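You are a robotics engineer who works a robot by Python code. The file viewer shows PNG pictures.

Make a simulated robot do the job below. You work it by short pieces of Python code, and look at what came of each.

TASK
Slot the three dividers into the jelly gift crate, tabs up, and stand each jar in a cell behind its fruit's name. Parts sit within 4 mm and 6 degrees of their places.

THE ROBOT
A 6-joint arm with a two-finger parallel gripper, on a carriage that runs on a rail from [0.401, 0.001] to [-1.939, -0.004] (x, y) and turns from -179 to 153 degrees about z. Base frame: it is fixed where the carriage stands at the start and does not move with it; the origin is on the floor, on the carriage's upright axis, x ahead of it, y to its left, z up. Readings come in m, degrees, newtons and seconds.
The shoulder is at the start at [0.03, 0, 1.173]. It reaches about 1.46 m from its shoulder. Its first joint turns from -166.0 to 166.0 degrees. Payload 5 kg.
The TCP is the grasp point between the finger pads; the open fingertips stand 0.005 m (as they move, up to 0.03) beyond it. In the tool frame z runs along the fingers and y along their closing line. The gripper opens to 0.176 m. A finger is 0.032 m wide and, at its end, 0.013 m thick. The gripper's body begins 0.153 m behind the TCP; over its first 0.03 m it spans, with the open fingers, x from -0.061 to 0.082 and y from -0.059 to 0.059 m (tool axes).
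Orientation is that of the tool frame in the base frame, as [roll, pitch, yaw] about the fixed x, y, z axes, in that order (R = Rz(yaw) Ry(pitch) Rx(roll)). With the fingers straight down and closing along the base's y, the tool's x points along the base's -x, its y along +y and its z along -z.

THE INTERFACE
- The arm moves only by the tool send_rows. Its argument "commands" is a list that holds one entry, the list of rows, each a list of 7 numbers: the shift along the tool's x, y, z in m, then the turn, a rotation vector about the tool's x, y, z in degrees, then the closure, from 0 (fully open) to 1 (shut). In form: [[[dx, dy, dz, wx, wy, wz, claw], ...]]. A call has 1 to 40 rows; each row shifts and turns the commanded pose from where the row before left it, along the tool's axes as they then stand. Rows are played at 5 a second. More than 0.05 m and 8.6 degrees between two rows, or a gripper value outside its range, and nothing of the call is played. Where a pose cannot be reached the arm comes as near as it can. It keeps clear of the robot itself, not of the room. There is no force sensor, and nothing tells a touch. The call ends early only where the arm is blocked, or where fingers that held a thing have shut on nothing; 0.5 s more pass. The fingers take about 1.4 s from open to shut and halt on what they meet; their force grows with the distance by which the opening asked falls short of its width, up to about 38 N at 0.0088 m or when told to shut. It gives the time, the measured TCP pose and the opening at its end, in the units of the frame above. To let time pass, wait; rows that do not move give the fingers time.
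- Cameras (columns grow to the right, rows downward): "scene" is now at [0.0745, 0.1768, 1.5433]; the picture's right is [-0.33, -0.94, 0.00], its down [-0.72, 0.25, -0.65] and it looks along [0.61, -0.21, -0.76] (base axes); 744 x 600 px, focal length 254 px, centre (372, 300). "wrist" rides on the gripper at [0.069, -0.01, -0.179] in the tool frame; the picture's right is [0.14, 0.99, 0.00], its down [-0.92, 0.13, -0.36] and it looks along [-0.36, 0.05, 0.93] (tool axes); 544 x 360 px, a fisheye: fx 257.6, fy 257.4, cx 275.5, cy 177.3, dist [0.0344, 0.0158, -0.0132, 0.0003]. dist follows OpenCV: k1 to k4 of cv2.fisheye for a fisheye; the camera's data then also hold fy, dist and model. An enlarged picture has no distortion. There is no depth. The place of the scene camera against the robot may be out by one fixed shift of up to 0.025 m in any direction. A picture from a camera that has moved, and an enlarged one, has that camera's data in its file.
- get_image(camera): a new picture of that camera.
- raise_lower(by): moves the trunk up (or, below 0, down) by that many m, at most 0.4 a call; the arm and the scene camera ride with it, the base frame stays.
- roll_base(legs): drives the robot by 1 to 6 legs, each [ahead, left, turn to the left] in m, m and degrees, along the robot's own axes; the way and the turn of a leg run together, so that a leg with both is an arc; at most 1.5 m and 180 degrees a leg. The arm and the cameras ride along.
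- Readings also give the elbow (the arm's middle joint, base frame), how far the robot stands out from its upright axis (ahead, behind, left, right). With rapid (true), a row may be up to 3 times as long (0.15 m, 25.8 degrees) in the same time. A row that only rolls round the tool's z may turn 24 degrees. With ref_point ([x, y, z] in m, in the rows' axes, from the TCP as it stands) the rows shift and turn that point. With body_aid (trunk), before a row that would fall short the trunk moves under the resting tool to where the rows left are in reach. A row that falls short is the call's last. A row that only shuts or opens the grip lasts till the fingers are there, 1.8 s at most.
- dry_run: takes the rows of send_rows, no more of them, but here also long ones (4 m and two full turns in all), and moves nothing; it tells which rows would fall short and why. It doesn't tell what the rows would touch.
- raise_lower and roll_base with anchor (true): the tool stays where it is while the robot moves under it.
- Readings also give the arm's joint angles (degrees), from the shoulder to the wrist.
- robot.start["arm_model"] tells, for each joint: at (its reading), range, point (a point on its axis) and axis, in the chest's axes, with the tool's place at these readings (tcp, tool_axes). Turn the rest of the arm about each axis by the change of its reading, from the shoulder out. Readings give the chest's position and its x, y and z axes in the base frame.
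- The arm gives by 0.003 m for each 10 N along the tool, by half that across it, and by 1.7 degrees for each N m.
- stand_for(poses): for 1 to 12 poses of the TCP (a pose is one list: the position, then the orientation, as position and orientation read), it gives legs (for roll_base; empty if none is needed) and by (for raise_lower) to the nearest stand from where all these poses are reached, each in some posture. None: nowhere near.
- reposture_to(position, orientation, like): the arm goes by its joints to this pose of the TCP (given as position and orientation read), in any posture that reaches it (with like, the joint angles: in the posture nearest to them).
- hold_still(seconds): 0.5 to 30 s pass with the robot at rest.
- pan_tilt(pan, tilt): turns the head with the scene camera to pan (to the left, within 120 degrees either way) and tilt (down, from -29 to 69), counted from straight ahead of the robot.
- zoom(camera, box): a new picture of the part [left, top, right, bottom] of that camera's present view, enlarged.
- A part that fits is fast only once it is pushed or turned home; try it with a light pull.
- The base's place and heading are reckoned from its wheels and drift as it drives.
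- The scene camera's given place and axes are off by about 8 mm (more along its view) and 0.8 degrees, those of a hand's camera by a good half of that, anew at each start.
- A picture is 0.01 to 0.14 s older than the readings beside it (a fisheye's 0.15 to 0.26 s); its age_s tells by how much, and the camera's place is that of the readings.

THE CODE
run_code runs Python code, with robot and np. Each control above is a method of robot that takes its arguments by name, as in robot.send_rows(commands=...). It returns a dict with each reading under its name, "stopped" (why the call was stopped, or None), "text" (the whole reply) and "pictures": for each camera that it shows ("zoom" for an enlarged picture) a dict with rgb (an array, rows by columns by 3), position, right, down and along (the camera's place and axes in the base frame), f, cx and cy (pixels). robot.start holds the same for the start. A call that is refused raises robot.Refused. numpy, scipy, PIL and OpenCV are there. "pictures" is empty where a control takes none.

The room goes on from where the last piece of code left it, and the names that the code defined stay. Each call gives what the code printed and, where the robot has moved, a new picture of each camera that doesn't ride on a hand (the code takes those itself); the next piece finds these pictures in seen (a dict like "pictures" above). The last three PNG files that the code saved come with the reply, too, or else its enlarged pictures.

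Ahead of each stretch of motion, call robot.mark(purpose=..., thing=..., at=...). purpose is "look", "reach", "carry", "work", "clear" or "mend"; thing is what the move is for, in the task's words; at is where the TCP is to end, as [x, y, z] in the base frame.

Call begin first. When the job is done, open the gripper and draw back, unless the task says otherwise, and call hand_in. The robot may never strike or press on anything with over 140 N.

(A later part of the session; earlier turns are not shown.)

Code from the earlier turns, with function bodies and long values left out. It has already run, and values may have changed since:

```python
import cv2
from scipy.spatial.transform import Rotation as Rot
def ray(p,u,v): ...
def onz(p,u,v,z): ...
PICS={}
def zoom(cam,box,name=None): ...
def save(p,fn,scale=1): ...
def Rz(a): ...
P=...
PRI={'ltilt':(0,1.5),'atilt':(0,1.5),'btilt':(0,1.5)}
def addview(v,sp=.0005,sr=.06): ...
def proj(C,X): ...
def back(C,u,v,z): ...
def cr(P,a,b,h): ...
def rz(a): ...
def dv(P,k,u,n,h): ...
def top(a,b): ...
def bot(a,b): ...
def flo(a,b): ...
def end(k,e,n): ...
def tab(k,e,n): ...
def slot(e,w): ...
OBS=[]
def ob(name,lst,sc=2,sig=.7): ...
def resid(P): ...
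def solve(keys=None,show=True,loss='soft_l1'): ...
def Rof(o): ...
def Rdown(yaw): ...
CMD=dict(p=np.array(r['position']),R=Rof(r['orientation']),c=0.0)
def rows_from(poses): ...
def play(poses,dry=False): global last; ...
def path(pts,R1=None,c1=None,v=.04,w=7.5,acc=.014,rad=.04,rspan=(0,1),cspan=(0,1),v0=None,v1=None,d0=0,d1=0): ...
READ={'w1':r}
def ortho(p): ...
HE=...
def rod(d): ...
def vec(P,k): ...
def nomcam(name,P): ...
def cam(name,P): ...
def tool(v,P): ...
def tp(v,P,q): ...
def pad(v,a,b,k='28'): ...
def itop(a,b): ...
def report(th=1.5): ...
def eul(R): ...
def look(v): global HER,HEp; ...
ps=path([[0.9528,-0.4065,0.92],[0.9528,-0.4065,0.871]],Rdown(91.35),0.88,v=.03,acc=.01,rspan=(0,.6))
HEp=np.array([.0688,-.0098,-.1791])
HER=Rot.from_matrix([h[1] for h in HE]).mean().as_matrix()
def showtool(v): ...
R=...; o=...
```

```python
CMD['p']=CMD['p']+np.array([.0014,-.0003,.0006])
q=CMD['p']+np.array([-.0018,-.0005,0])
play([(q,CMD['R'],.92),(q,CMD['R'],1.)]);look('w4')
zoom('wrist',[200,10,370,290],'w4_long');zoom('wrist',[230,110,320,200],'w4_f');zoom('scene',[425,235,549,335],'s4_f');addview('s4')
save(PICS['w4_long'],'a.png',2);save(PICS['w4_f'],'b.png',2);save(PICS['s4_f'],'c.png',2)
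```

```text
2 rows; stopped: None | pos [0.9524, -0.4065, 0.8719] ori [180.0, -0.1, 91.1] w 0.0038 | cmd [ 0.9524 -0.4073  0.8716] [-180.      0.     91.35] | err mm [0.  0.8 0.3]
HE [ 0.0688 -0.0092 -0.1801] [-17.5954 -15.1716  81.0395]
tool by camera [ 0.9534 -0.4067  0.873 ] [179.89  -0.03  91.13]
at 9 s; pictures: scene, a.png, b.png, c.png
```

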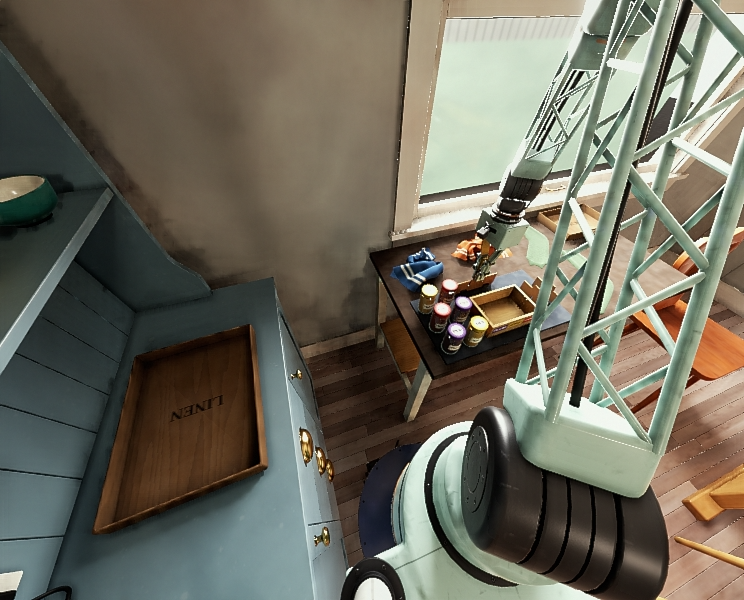

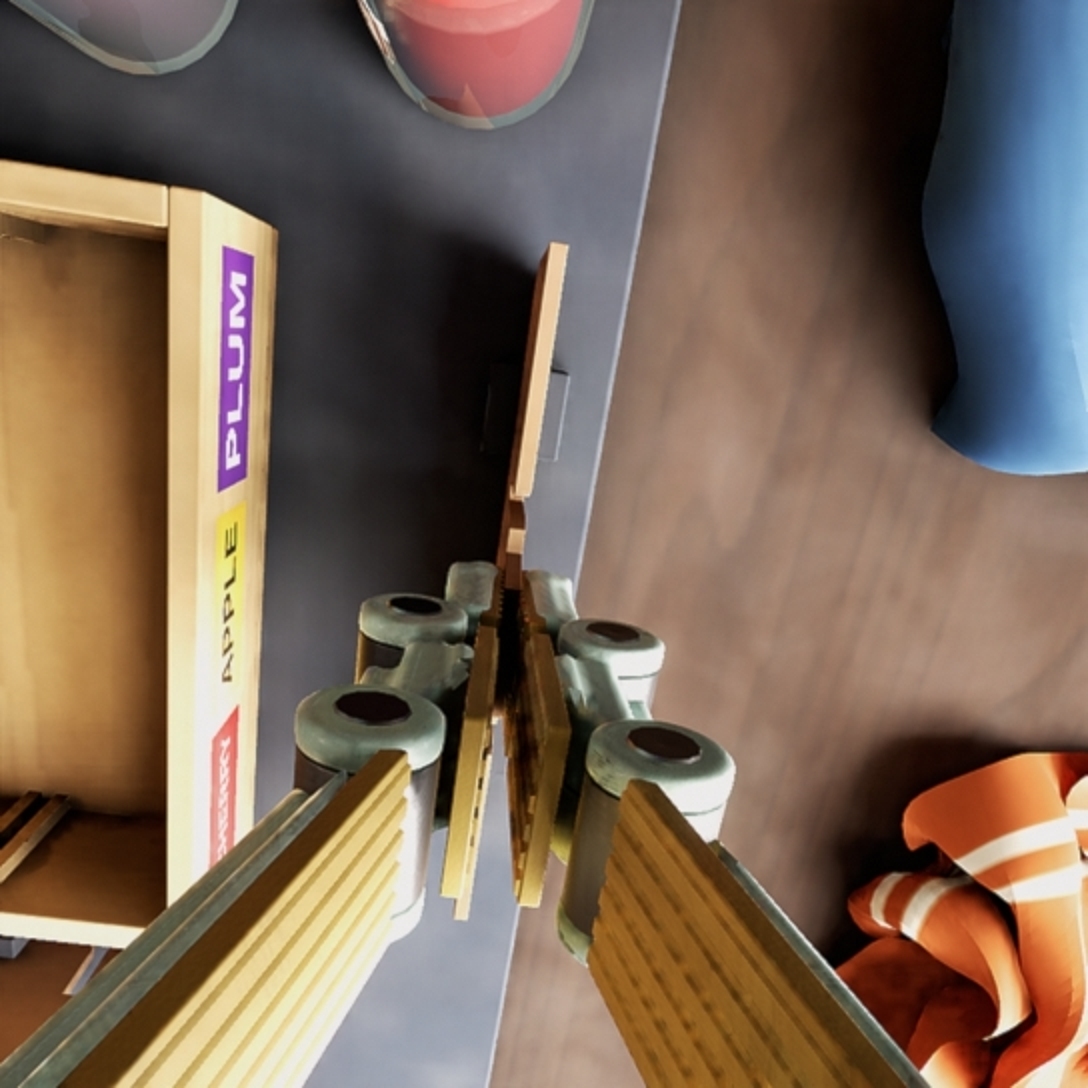

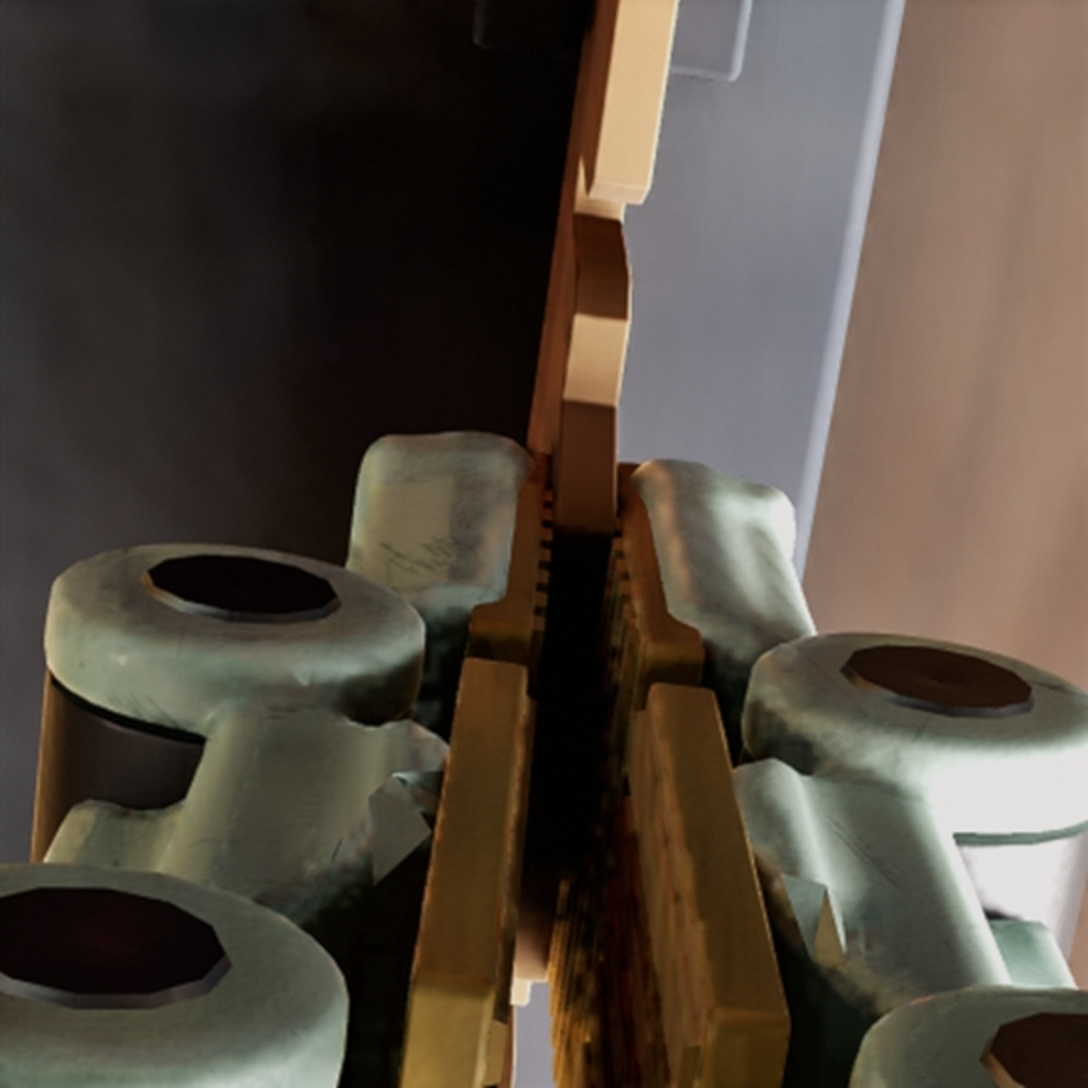

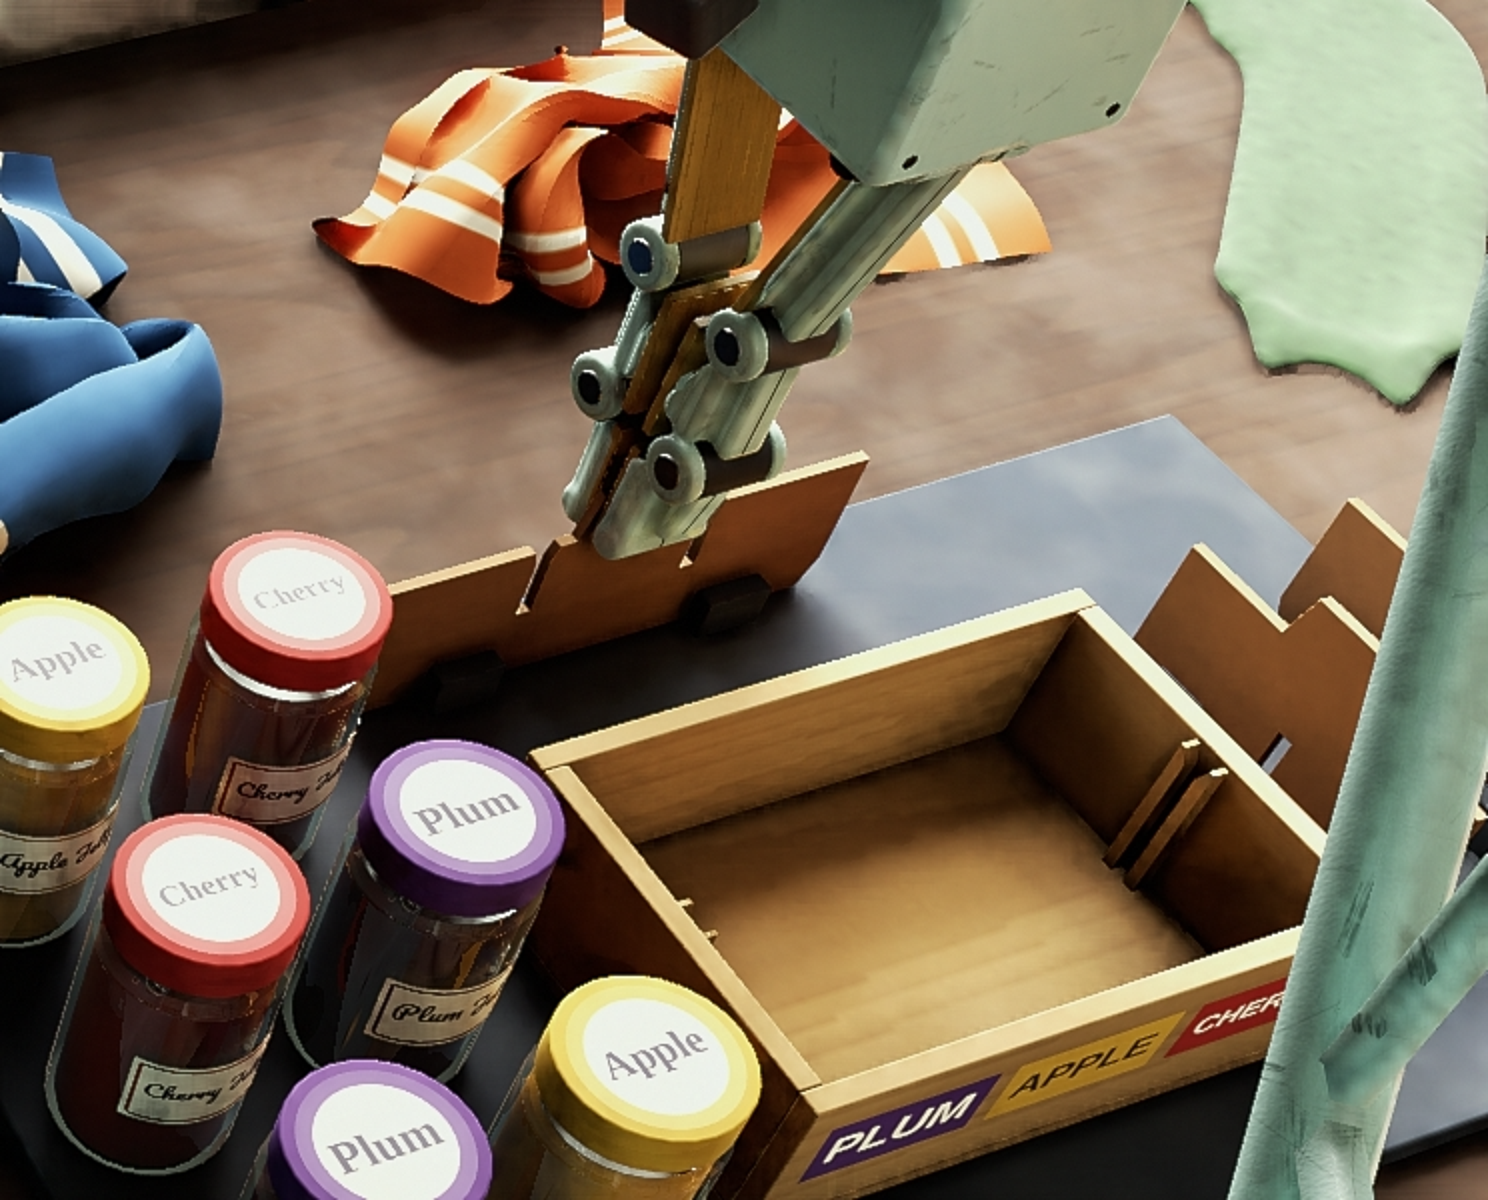

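```python
g=CMD['p'].copy();GL=g.copy()
tgt=g+np.array([P['cx']-P['lx']-.0004,P['cy']-P['ly'],0])
robot.mark(purpose='carry',thing='long divider',at=[float(tgt[0]),float(tgt[1]),float(g[2]+.007)])
ps=path([g+[0,0,.09],tgt+[0,0,.09],tgt+[0,0,.066]],Rdown(91.45),v=.035,acc=.01,rad=[.05,.024],v0=.012,d0=.02,v1=.012,d1=.02)
play(ps);look('w5')
zoom('wrist',[200,10,370,290],'w5_long');zoom('wrist',[245,20,335,110],'w5_n');zoom('wrist',[130,10,440,300],'w5_all');zoom('scene',[440,245,564,345],'s5_f');addview('s5')
save(PICS['w5_all'],'a.png',2);save(PICS['w5_n'],'b.png',2);save(PICS['s5_f'],'c.png',2)
```

```text
12 rows; stopped: None | pos [0.8116, -0.422, 0.9375] ori [180.0, 0.1, 91.6] w 0.0038 | cmd [ 0.8121 -0.4203  0.9376] [180.     0.    91.45] | err mm [-0.5 -1.7 -0.1]
HE [ 0.0704 -0.0097 -0.1787] [-17.4966 -15.26    81.0241]
tool by camera [ 0.8116 -0.4206  0.9372] [-179.98    0.17   91.63]
at 12 s; pictures: scene, a.png, b.png, c.png
```

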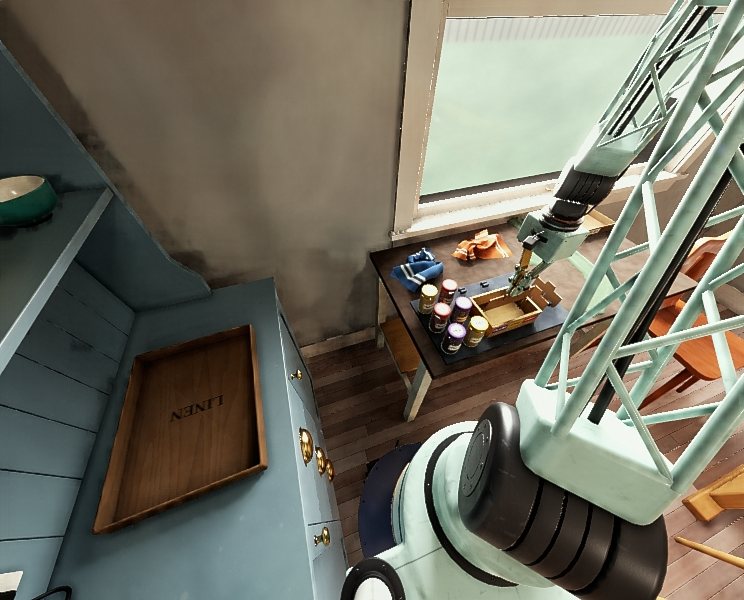

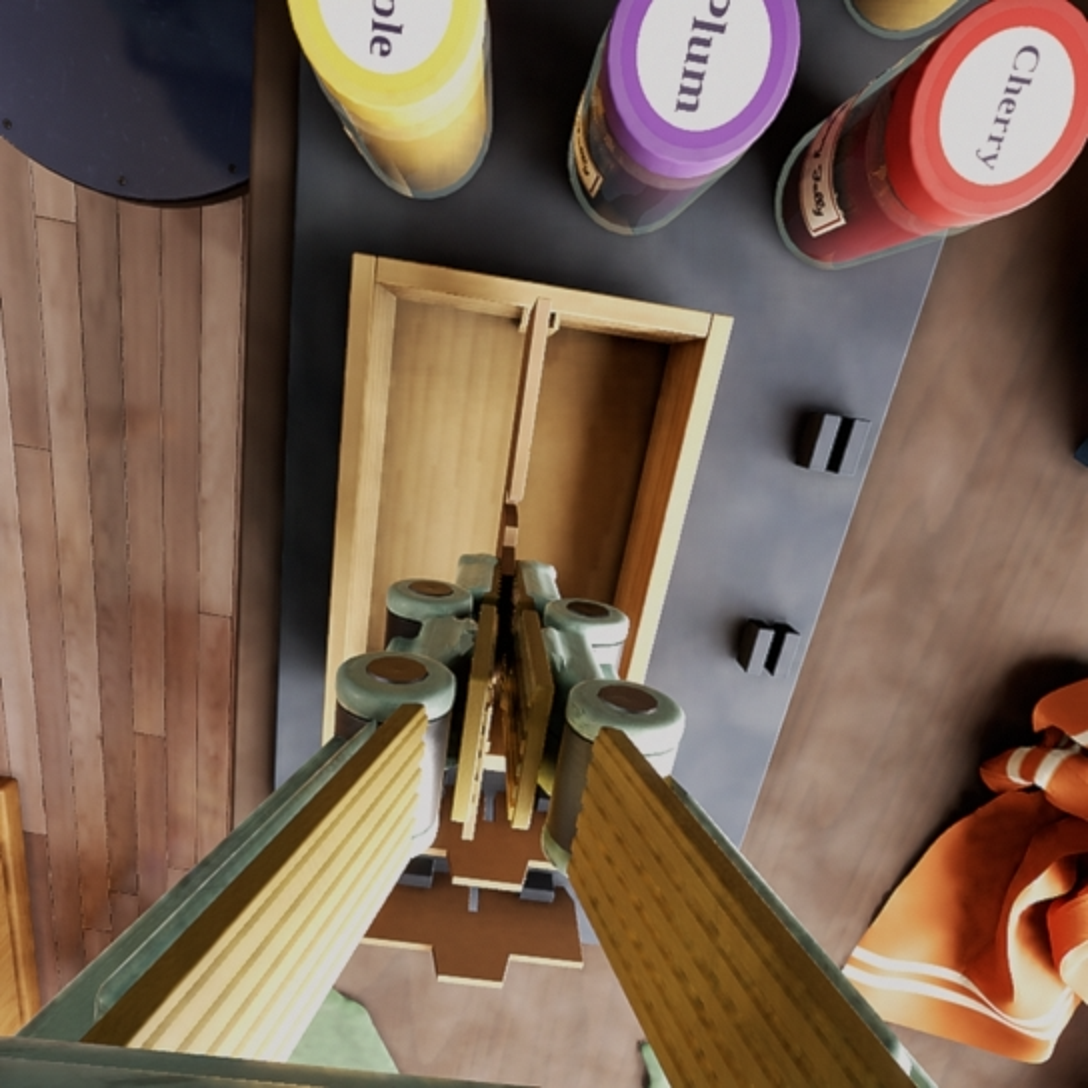

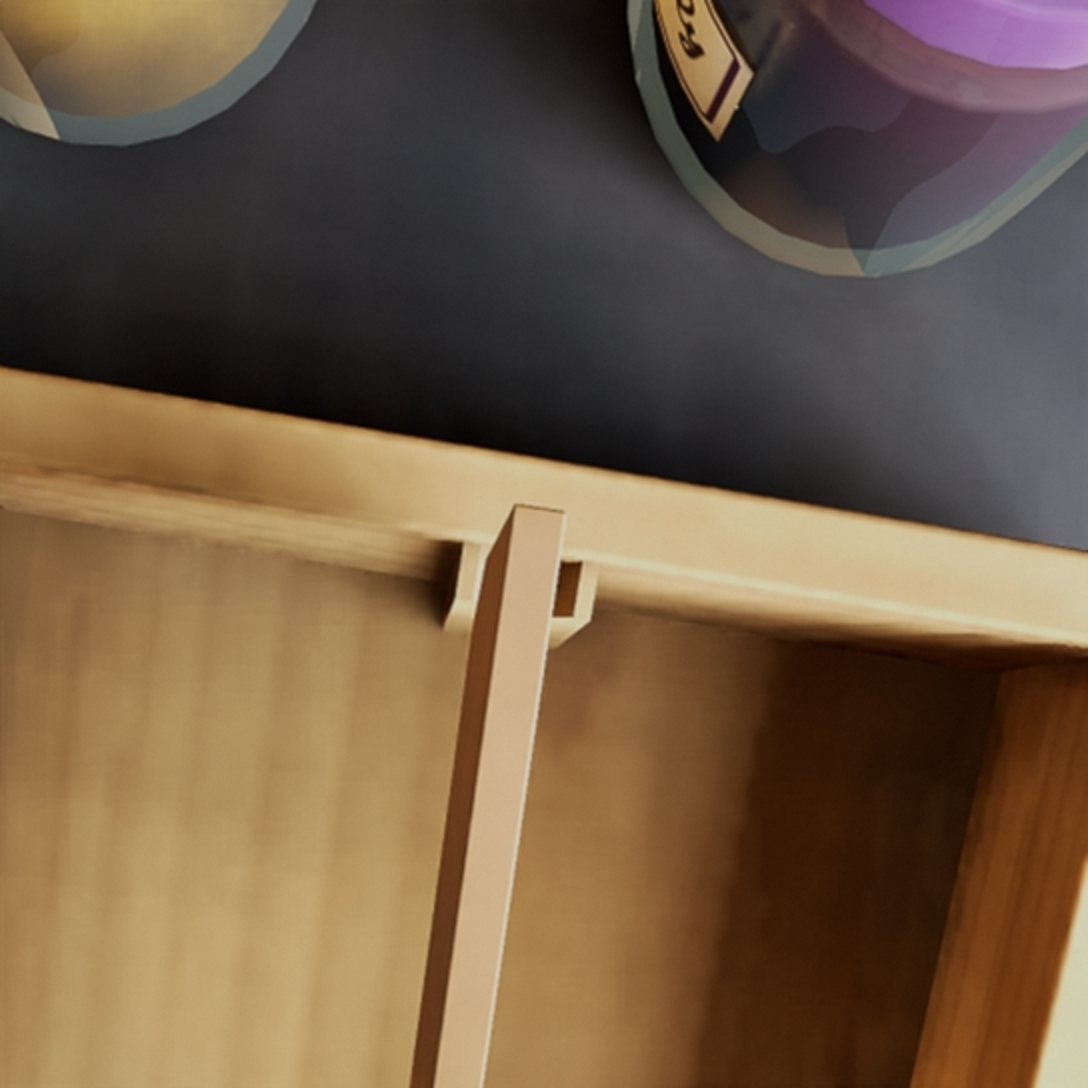

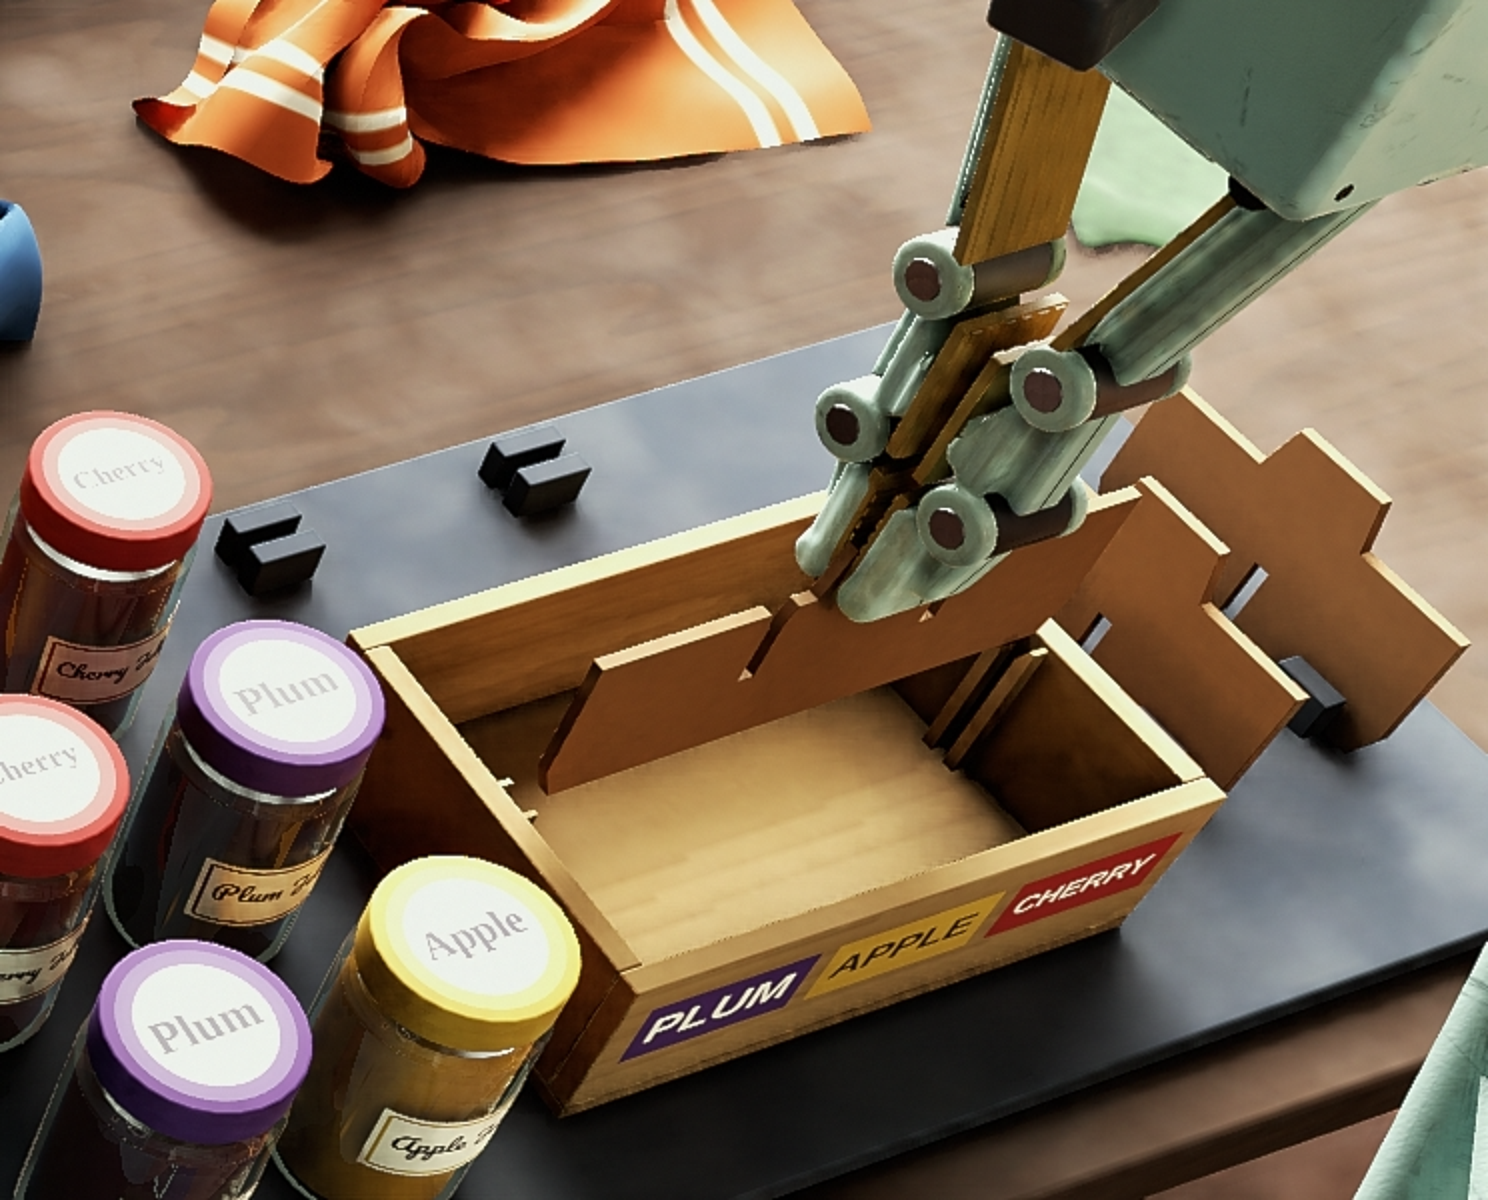

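```python
def held(v,k,u,n,h):
    # divider point (u along tool x, n face sign as in dv, h above its foot) held in the tool
    def f(P):
        uu=u(P) if callable(u) else u;hh=h(P) if callable(h) else h
        q=np.array([uu,-n*P['td']/2,-(hh-.062)])
        return tp(v,P,vec(P,k+'p')+rod(vec(P,k+'r'))@q)
    return f
def addheld(k,p,sp=(.002,.0004,.002),sr=(.5,1.,.3)):
    for i in range(3):
        P[f'{k}p{i}']=p[i];PRI[f'{k}p{i}']=(p[i],sp[i]);P[f'{k}r{i}']=0;PRI[f'{k}r{i}']=(0,sr[i])
addheld('hL',[-.0005,0,.021]);P['ch']=.006;P['chh']=.01
hE=lambda v,e,n:held(v,'hL',lambda P:e*P['Ll']/2,n,lambda P:P['Hd'])
hS=lambda v,e,w:held(v,'hL',lambda P:e*P['so']+w*P['sw']/2,1,lambda P:P['sd'])
ob('w5_all',[(top(-1,1),354,253),(top(1,1),733,317),(hE('w5',-1,1),462,837),(hE('w5',-1,-1),473,838),(tab('b',-1,-1),439,981),(tab('b',1,-1),502,987),(end('b',1,-1),583,967),(tab('a',-1,-1),453,884),(tab('a',1,-1),521,891)])
ob('w5_n',[(hE('w5',1,1),515,504),(hE('w5',1,-1),565,512),(flo(1,1),1001,672)],sig=1.)
ob('s5_f',[(top(1,1),347,632),(top(-1,1),636,993),(top(-1,-1),1226,796),(hE('w5',1,1),601,670),(hE('w5',1,-1),594,660),(hE('w5',-1,1),1141,493),(hS('w5',1,1),740,680),(hS('w5',-1,1),921,620),
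  (held('w5','hL',lambda P:P['Ll']/2-P['ch'],1,0),548,795),(held('w5','hL',lambda P:-P['Ll']/2+P['ch'],1,0),1030,635),(end('b',-1,1),1460,647),(tab('b',-1,1),1382,505)])
def fitonly(pref,show=True): solve([k for k in P if any(k.startswith(q) for q in pref)],show)
solve();report()
def incrate(X): return (rz(P['cyaw']).T@(X-np.array([P['cx'],P['cy'],P['zb']])))*1e3
showtool('w5')
for e in(1,-1):
    for h in(0,P['Hd']): print(e,round(h,3),incrate(held('w5','hL',e*P['Ll']/2,0,h)(P)).round(2))
C=cam('w5_n',P)
for uv in[(463,543),(481,545),(582,562),(598,565),(590,620)]: print(incrate(back(C,uv[0]/2,uv[1]/2,P['zb']+P['H']-.004)).round(2))
C=cam('s5_f',P)
for uv in[(1032,655),(1047,651)]: print(incrate(back(C,uv[0]/2,uv[1]/2,P['zb']+P['H']-.004)).round(2))
```

```text
rms 0.55397287348321 508
zb=0.7890±0.0009, cx=0.8132±0.0004, cy=-0.4198±0.0004, cyaw=1.1703±0.1289, L=0.1947±0.0004, W=0.1332±0.0003, H=0.0618±0.0003, t=0.0078±0.0001, tf=0.0073±0.0005, lx=0.9530±0.0006, ly=-0.4072±0.0004, lyaw=91.1535±0.1379, ltilt=-0.0947±0.3616, Ll=0.1774±0.0004, Hd=0.0561±0.0003, Wt=0.0319±0.0002, Ht=0.0180±0.0002, td=0.0038±0.0001, so=0.0305±0.0002, sw=0.0046±0.0003, sd=0.0285±0.0004, ax=0.8309±0.0005, ay=-0.5693±0.0007, ayaw=1.0593±0.1576, atilt=-0.2358±0.5061, bx=0.8322±0.0006, by=-0.6296±0.0008, byaw=0.9630±0.1539, btilt=-0.0551±0.5017, Ls=0.1167±0.0003, Hs=0.0561±0.0004, Hts=0.0180±0.0002, Wts=0.0319±0.0002, Sp0=-0.0015±0.0020, Sr0=0.0078±0.0925, Sp1=0.0224±0.0017, Sr1=-0.6148±0.1185, Sp2=0.0117±0.0022, Sr2=-0.7115±0.1108, Wcp0=0.0006±0.0003, Wcr0=0.1992±0.0727, Wcp1=0.0013±0.0004, Wcr1=-0.0906±0.0752, Wcp2=0.0004±0.0010, Wcr2=-0.1206±0.1218, pw=0.0313±0.0003, zt28=0.0297±0.0008, op28=0.0290±0.0004, zt20=0.0281±0.0008, op20=0.0207±0.0003, hLp0=-0.0001±0.0003, hLr0=0.2693±0.3094, hLp1=0.0000±0.0002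, hLr1=-0.0986±0.1952, hLp2=0.0214±0.0009, hLr2=-0.2837±0.1421, ch=0.0060±0.0004, chh=0.0100±1.0000
s1_crate [501. 996.] [-2.7  0.7]
s1_crate [763. 492.] [-1.1 -1. ]
w1_crate [712. 568.] [-1.8  0.4]
s0_b [299. 856.] [-1.6  1.2]
w3_f [658. 888.] [ 0.5 -2.4]
w5 tool [ 0.8117 -0.4209  0.9375] [179.98   0.18  91.6 ] dp mm [-0.02  0.36 -0.14] dr [-0.02  0.02  0.04]
1 0 [-2.83 87.13 64.67]
1 0.056 [ -2.59  87.41 120.78]
-1 0 [ -0.64 -90.23  65.53]
-1 0.056 [ -0.4  -89.96 121.64]
[-6.84 89.56 57.83]
[-5.09 89.65 57.83]
[ 4.88 89.61 57.83]
[ 6.47 89.58 57.83]
[ 6.56 84.66 57.83]
[ -4.98 -87.    57.83]
[ -5.22 -92.16  57.83]
at 12 s; pictures: none, as the robot has not moved
```

```python
q=CMD['p']+np.array([.0016,.0012,0])
ps=path([q+[0,0,-.004],q+[0,0,-.024]],Rof([180,-.1,90.85]),v=.006,acc=.004,rad=.001,rspan=(0,.2))
play(ps);look('w6')
zoom('wrist',[245,20,335,110],'w6_n');zoom('wrist',[130,10,440,300],'w6_all');zoom('scene',[440,245,564,345],'s6_f');addview('s6')
save(PICS['w6_all'],'a.png',2);save(PICS['w6_n'],'b.png',2);save(PICS['s6_f'],'c.png',2)
```

```text
6 rows; stopped: None | pos [0.8123, -0.4206, 0.9128] ori [180.0, 0.1, 90.7] w 0.0038 | cmd [ 0.8137 -0.4191  0.9136] [180.    -0.1   90.85] | err mm [-1.4 -1.5 -0.8]
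HE [ 0.0706 -0.0077 -0.1796] [-17.4411 -15.2014  81.0667]
tool by camera [ 0.8143 -0.4188  0.9133] [-179.99    0.09   90.7 ]
at 13 s; pictures: scene, a.png, b.png, c.png
```

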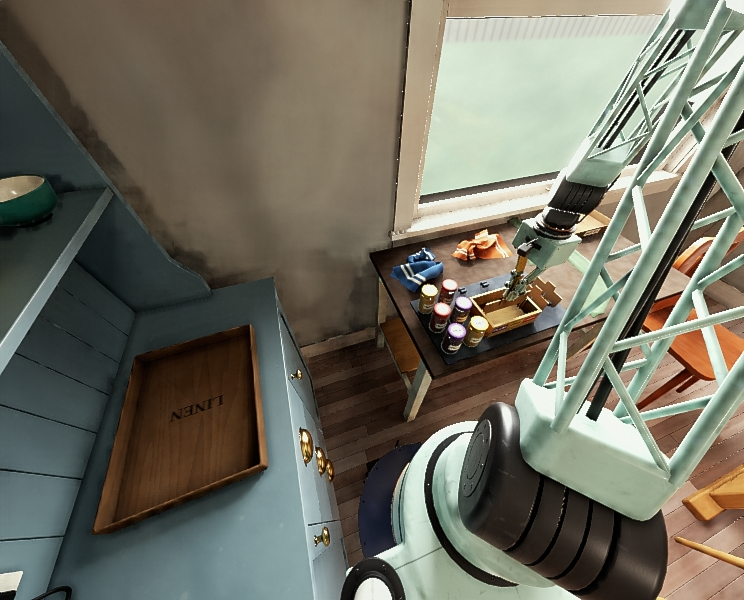

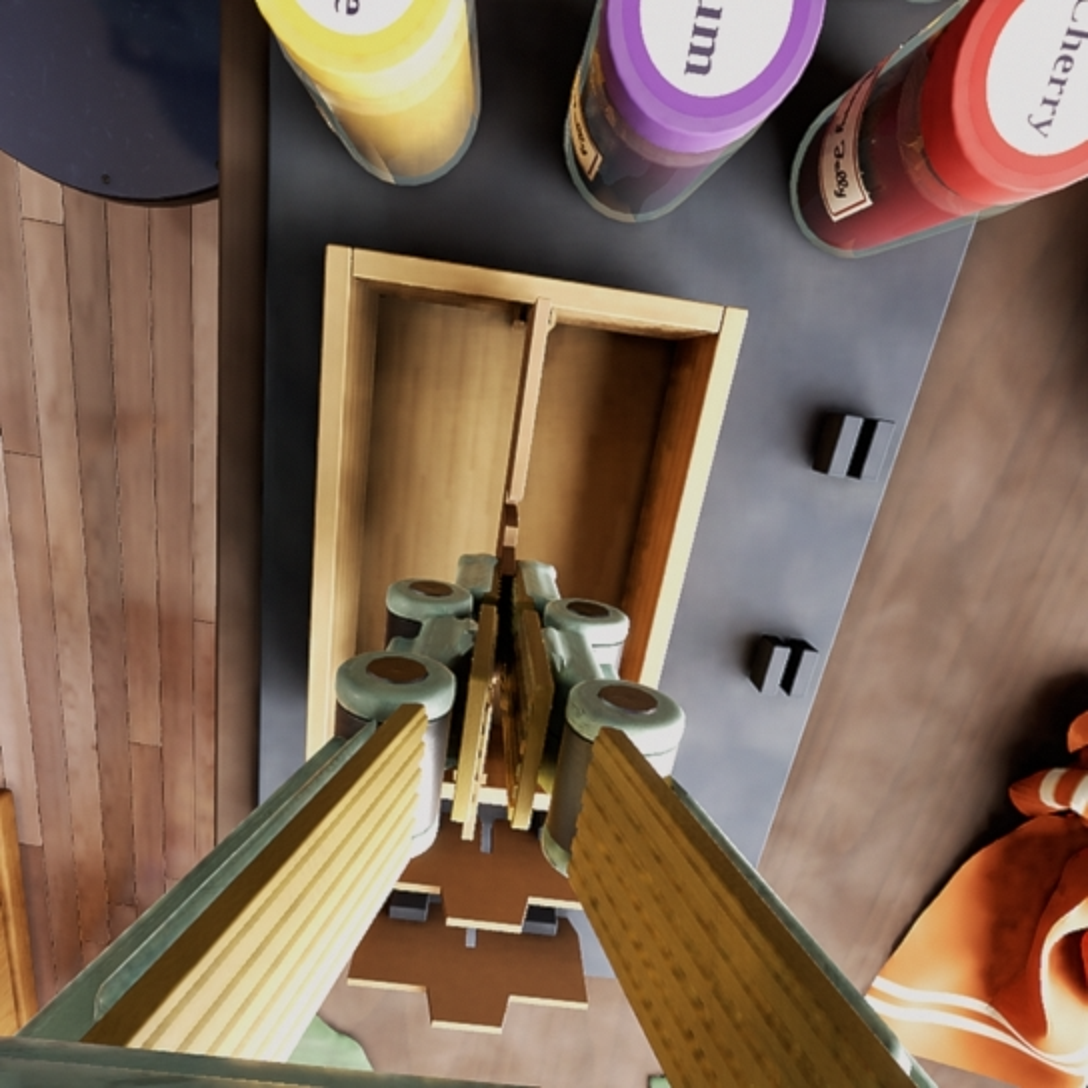

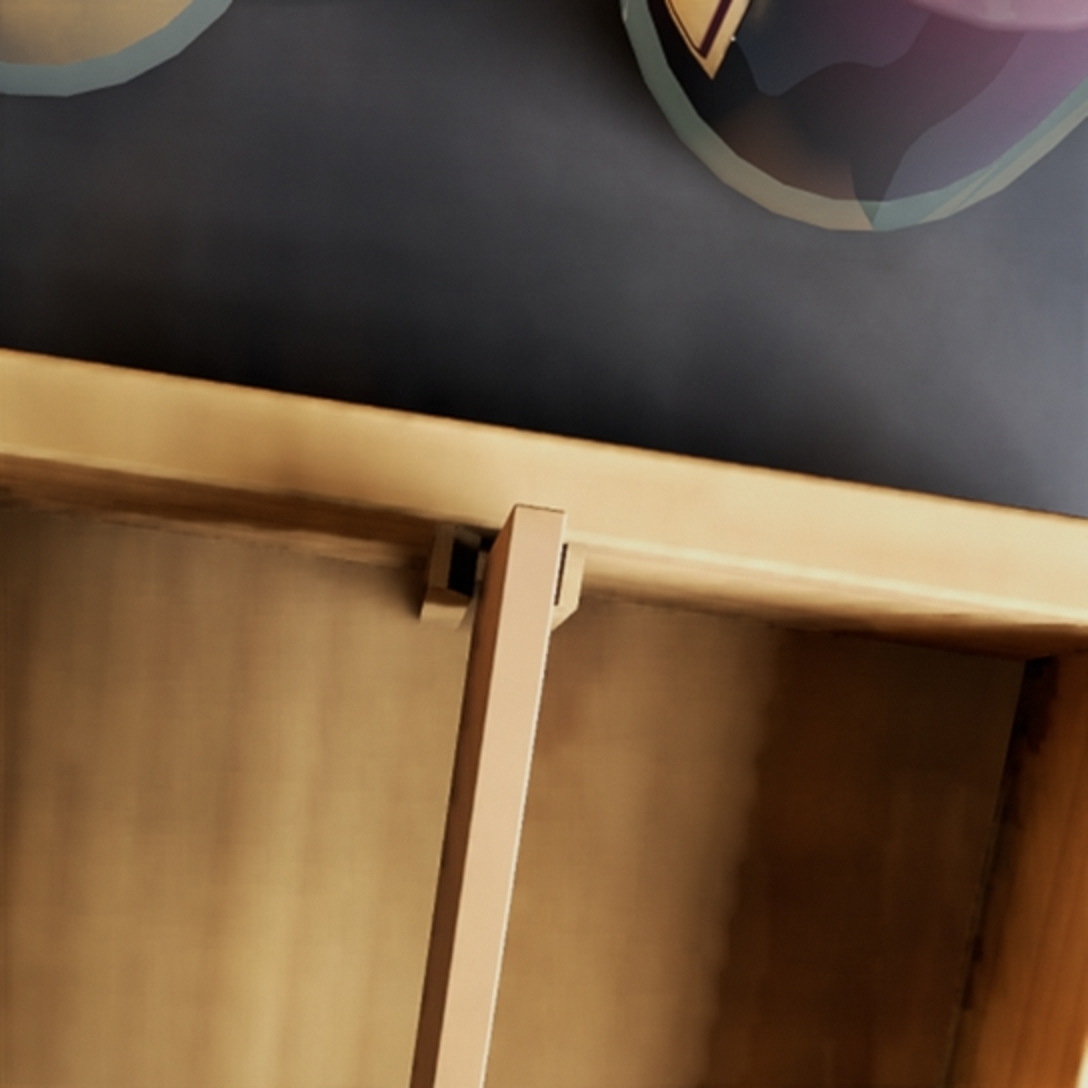

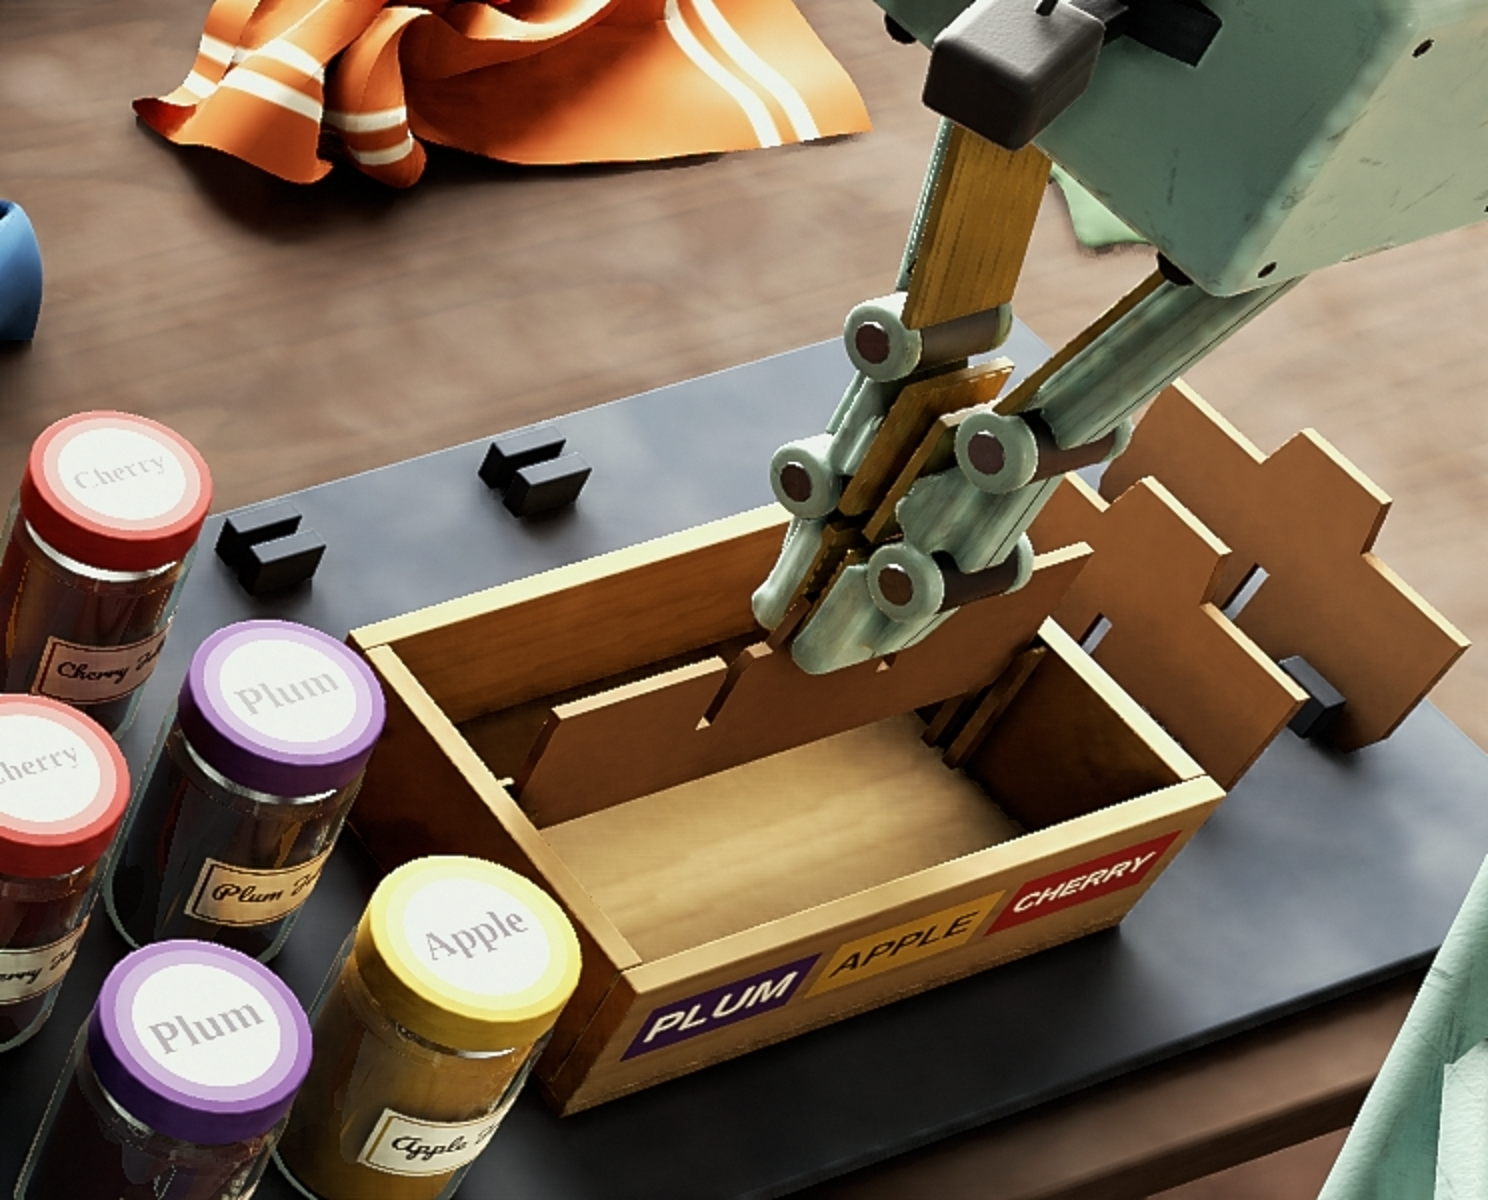

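```python
def shift(n0,n1,u,v,hw=12):
    """sub-pixel shift of a patch (2x picture coordinates) between two pictures of the same box"""
    g0=cv2.cvtColor(PICS[n0]['rgb'],cv2.COLOR_RGB2GRAY).astype(np.float32);g1=cv2.cvtColor(PICS[n1]['rgb'],cv2.COLOR_RGB2GRAY).astype(np.float32)
    u,v=int(u/2),int(v/2);m=7
    T=cv2.resize(g0[v-hw:v+hw,u-hw:u+hw],None,fx=8,fy=8,interpolation=cv2.INTER_CUBIC);I=cv2.resize(g1[v-hw-m:v+hw+m,u-hw-m:u+hw+m],None,fx=8,fy=8,interpolation=cv2.INTER_CUBIC)
    _,mx,_,l=cv2.minMaxLoc(cv2.matchTemplate(I,T,cv2.TM_CCOEFF_NORMED));return (l[0]/8-m,l[1]/8-m,round(mx,2))
def crateshift(n0,n1): print('crate px shift',[shift(n0,n1,*uv) for uv in[(636,993),(1226,796),(365,640),(1100,880)]],'ref',shift(n0,n1,535,470))
crateshift('s5_f','s6_f')
robot.mark(purpose='work',thing='long divider',at=[.8133,-.4193,.8775])
q=CMD['p']+np.array([-.0004,-.0002,-.0362])
play(path([q],Rof([180,-.1,91.0]),v=.01,acc=.005,v1=.003,d1=.005));look('w7')
zoom('wrist',[245,20,335,110],'w7_n');zoom('wrist',[130,10,440,300],'w7_all');zoom('scene',[440,245,564,345],'s7_f');addview('s7')
crateshift('s5_f','s7_f')
save(PICS['w7_all'],'a.png',2);save(PICS['w7_n'],'b.png',2);save(PICS['s7_f'],'c.png',2)
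```

```text
crate px shift [(0.5, -0.25, 0.94), (0.125, -0.875, 0.98), (0.0, -0.125, 0.99), (-0.125, -1.0, 0.99)] ref (0.125, 0.0, 1.0)
7 rows; stopped: None | pos [0.8123, -0.4199, 0.8796] ori [180.0, 0.1, 91.1] w 0.0038 | cmd [ 0.8133 -0.4193  0.8774] [180.   -0.1  91. ] | err mm [-1.  -0.6  2.2]
HE [ 0.0682 -0.0087 -0.1765] [-17.4046 -15.0194  80.8978]
tool by camera [ 0.8138 -0.42    0.8769] [179.96  -0.04  91.29]
crate px shift [(-0.25, -1.0, 0.94), (0.25, -0.625, 0.99), (-0.125, -0.875, 0.97), (0.0, -0.875, 0.98)] ref (0.125, 0.125, 1.0)
at 15 s; pictures: scene, a.png, b.png, c.png
```

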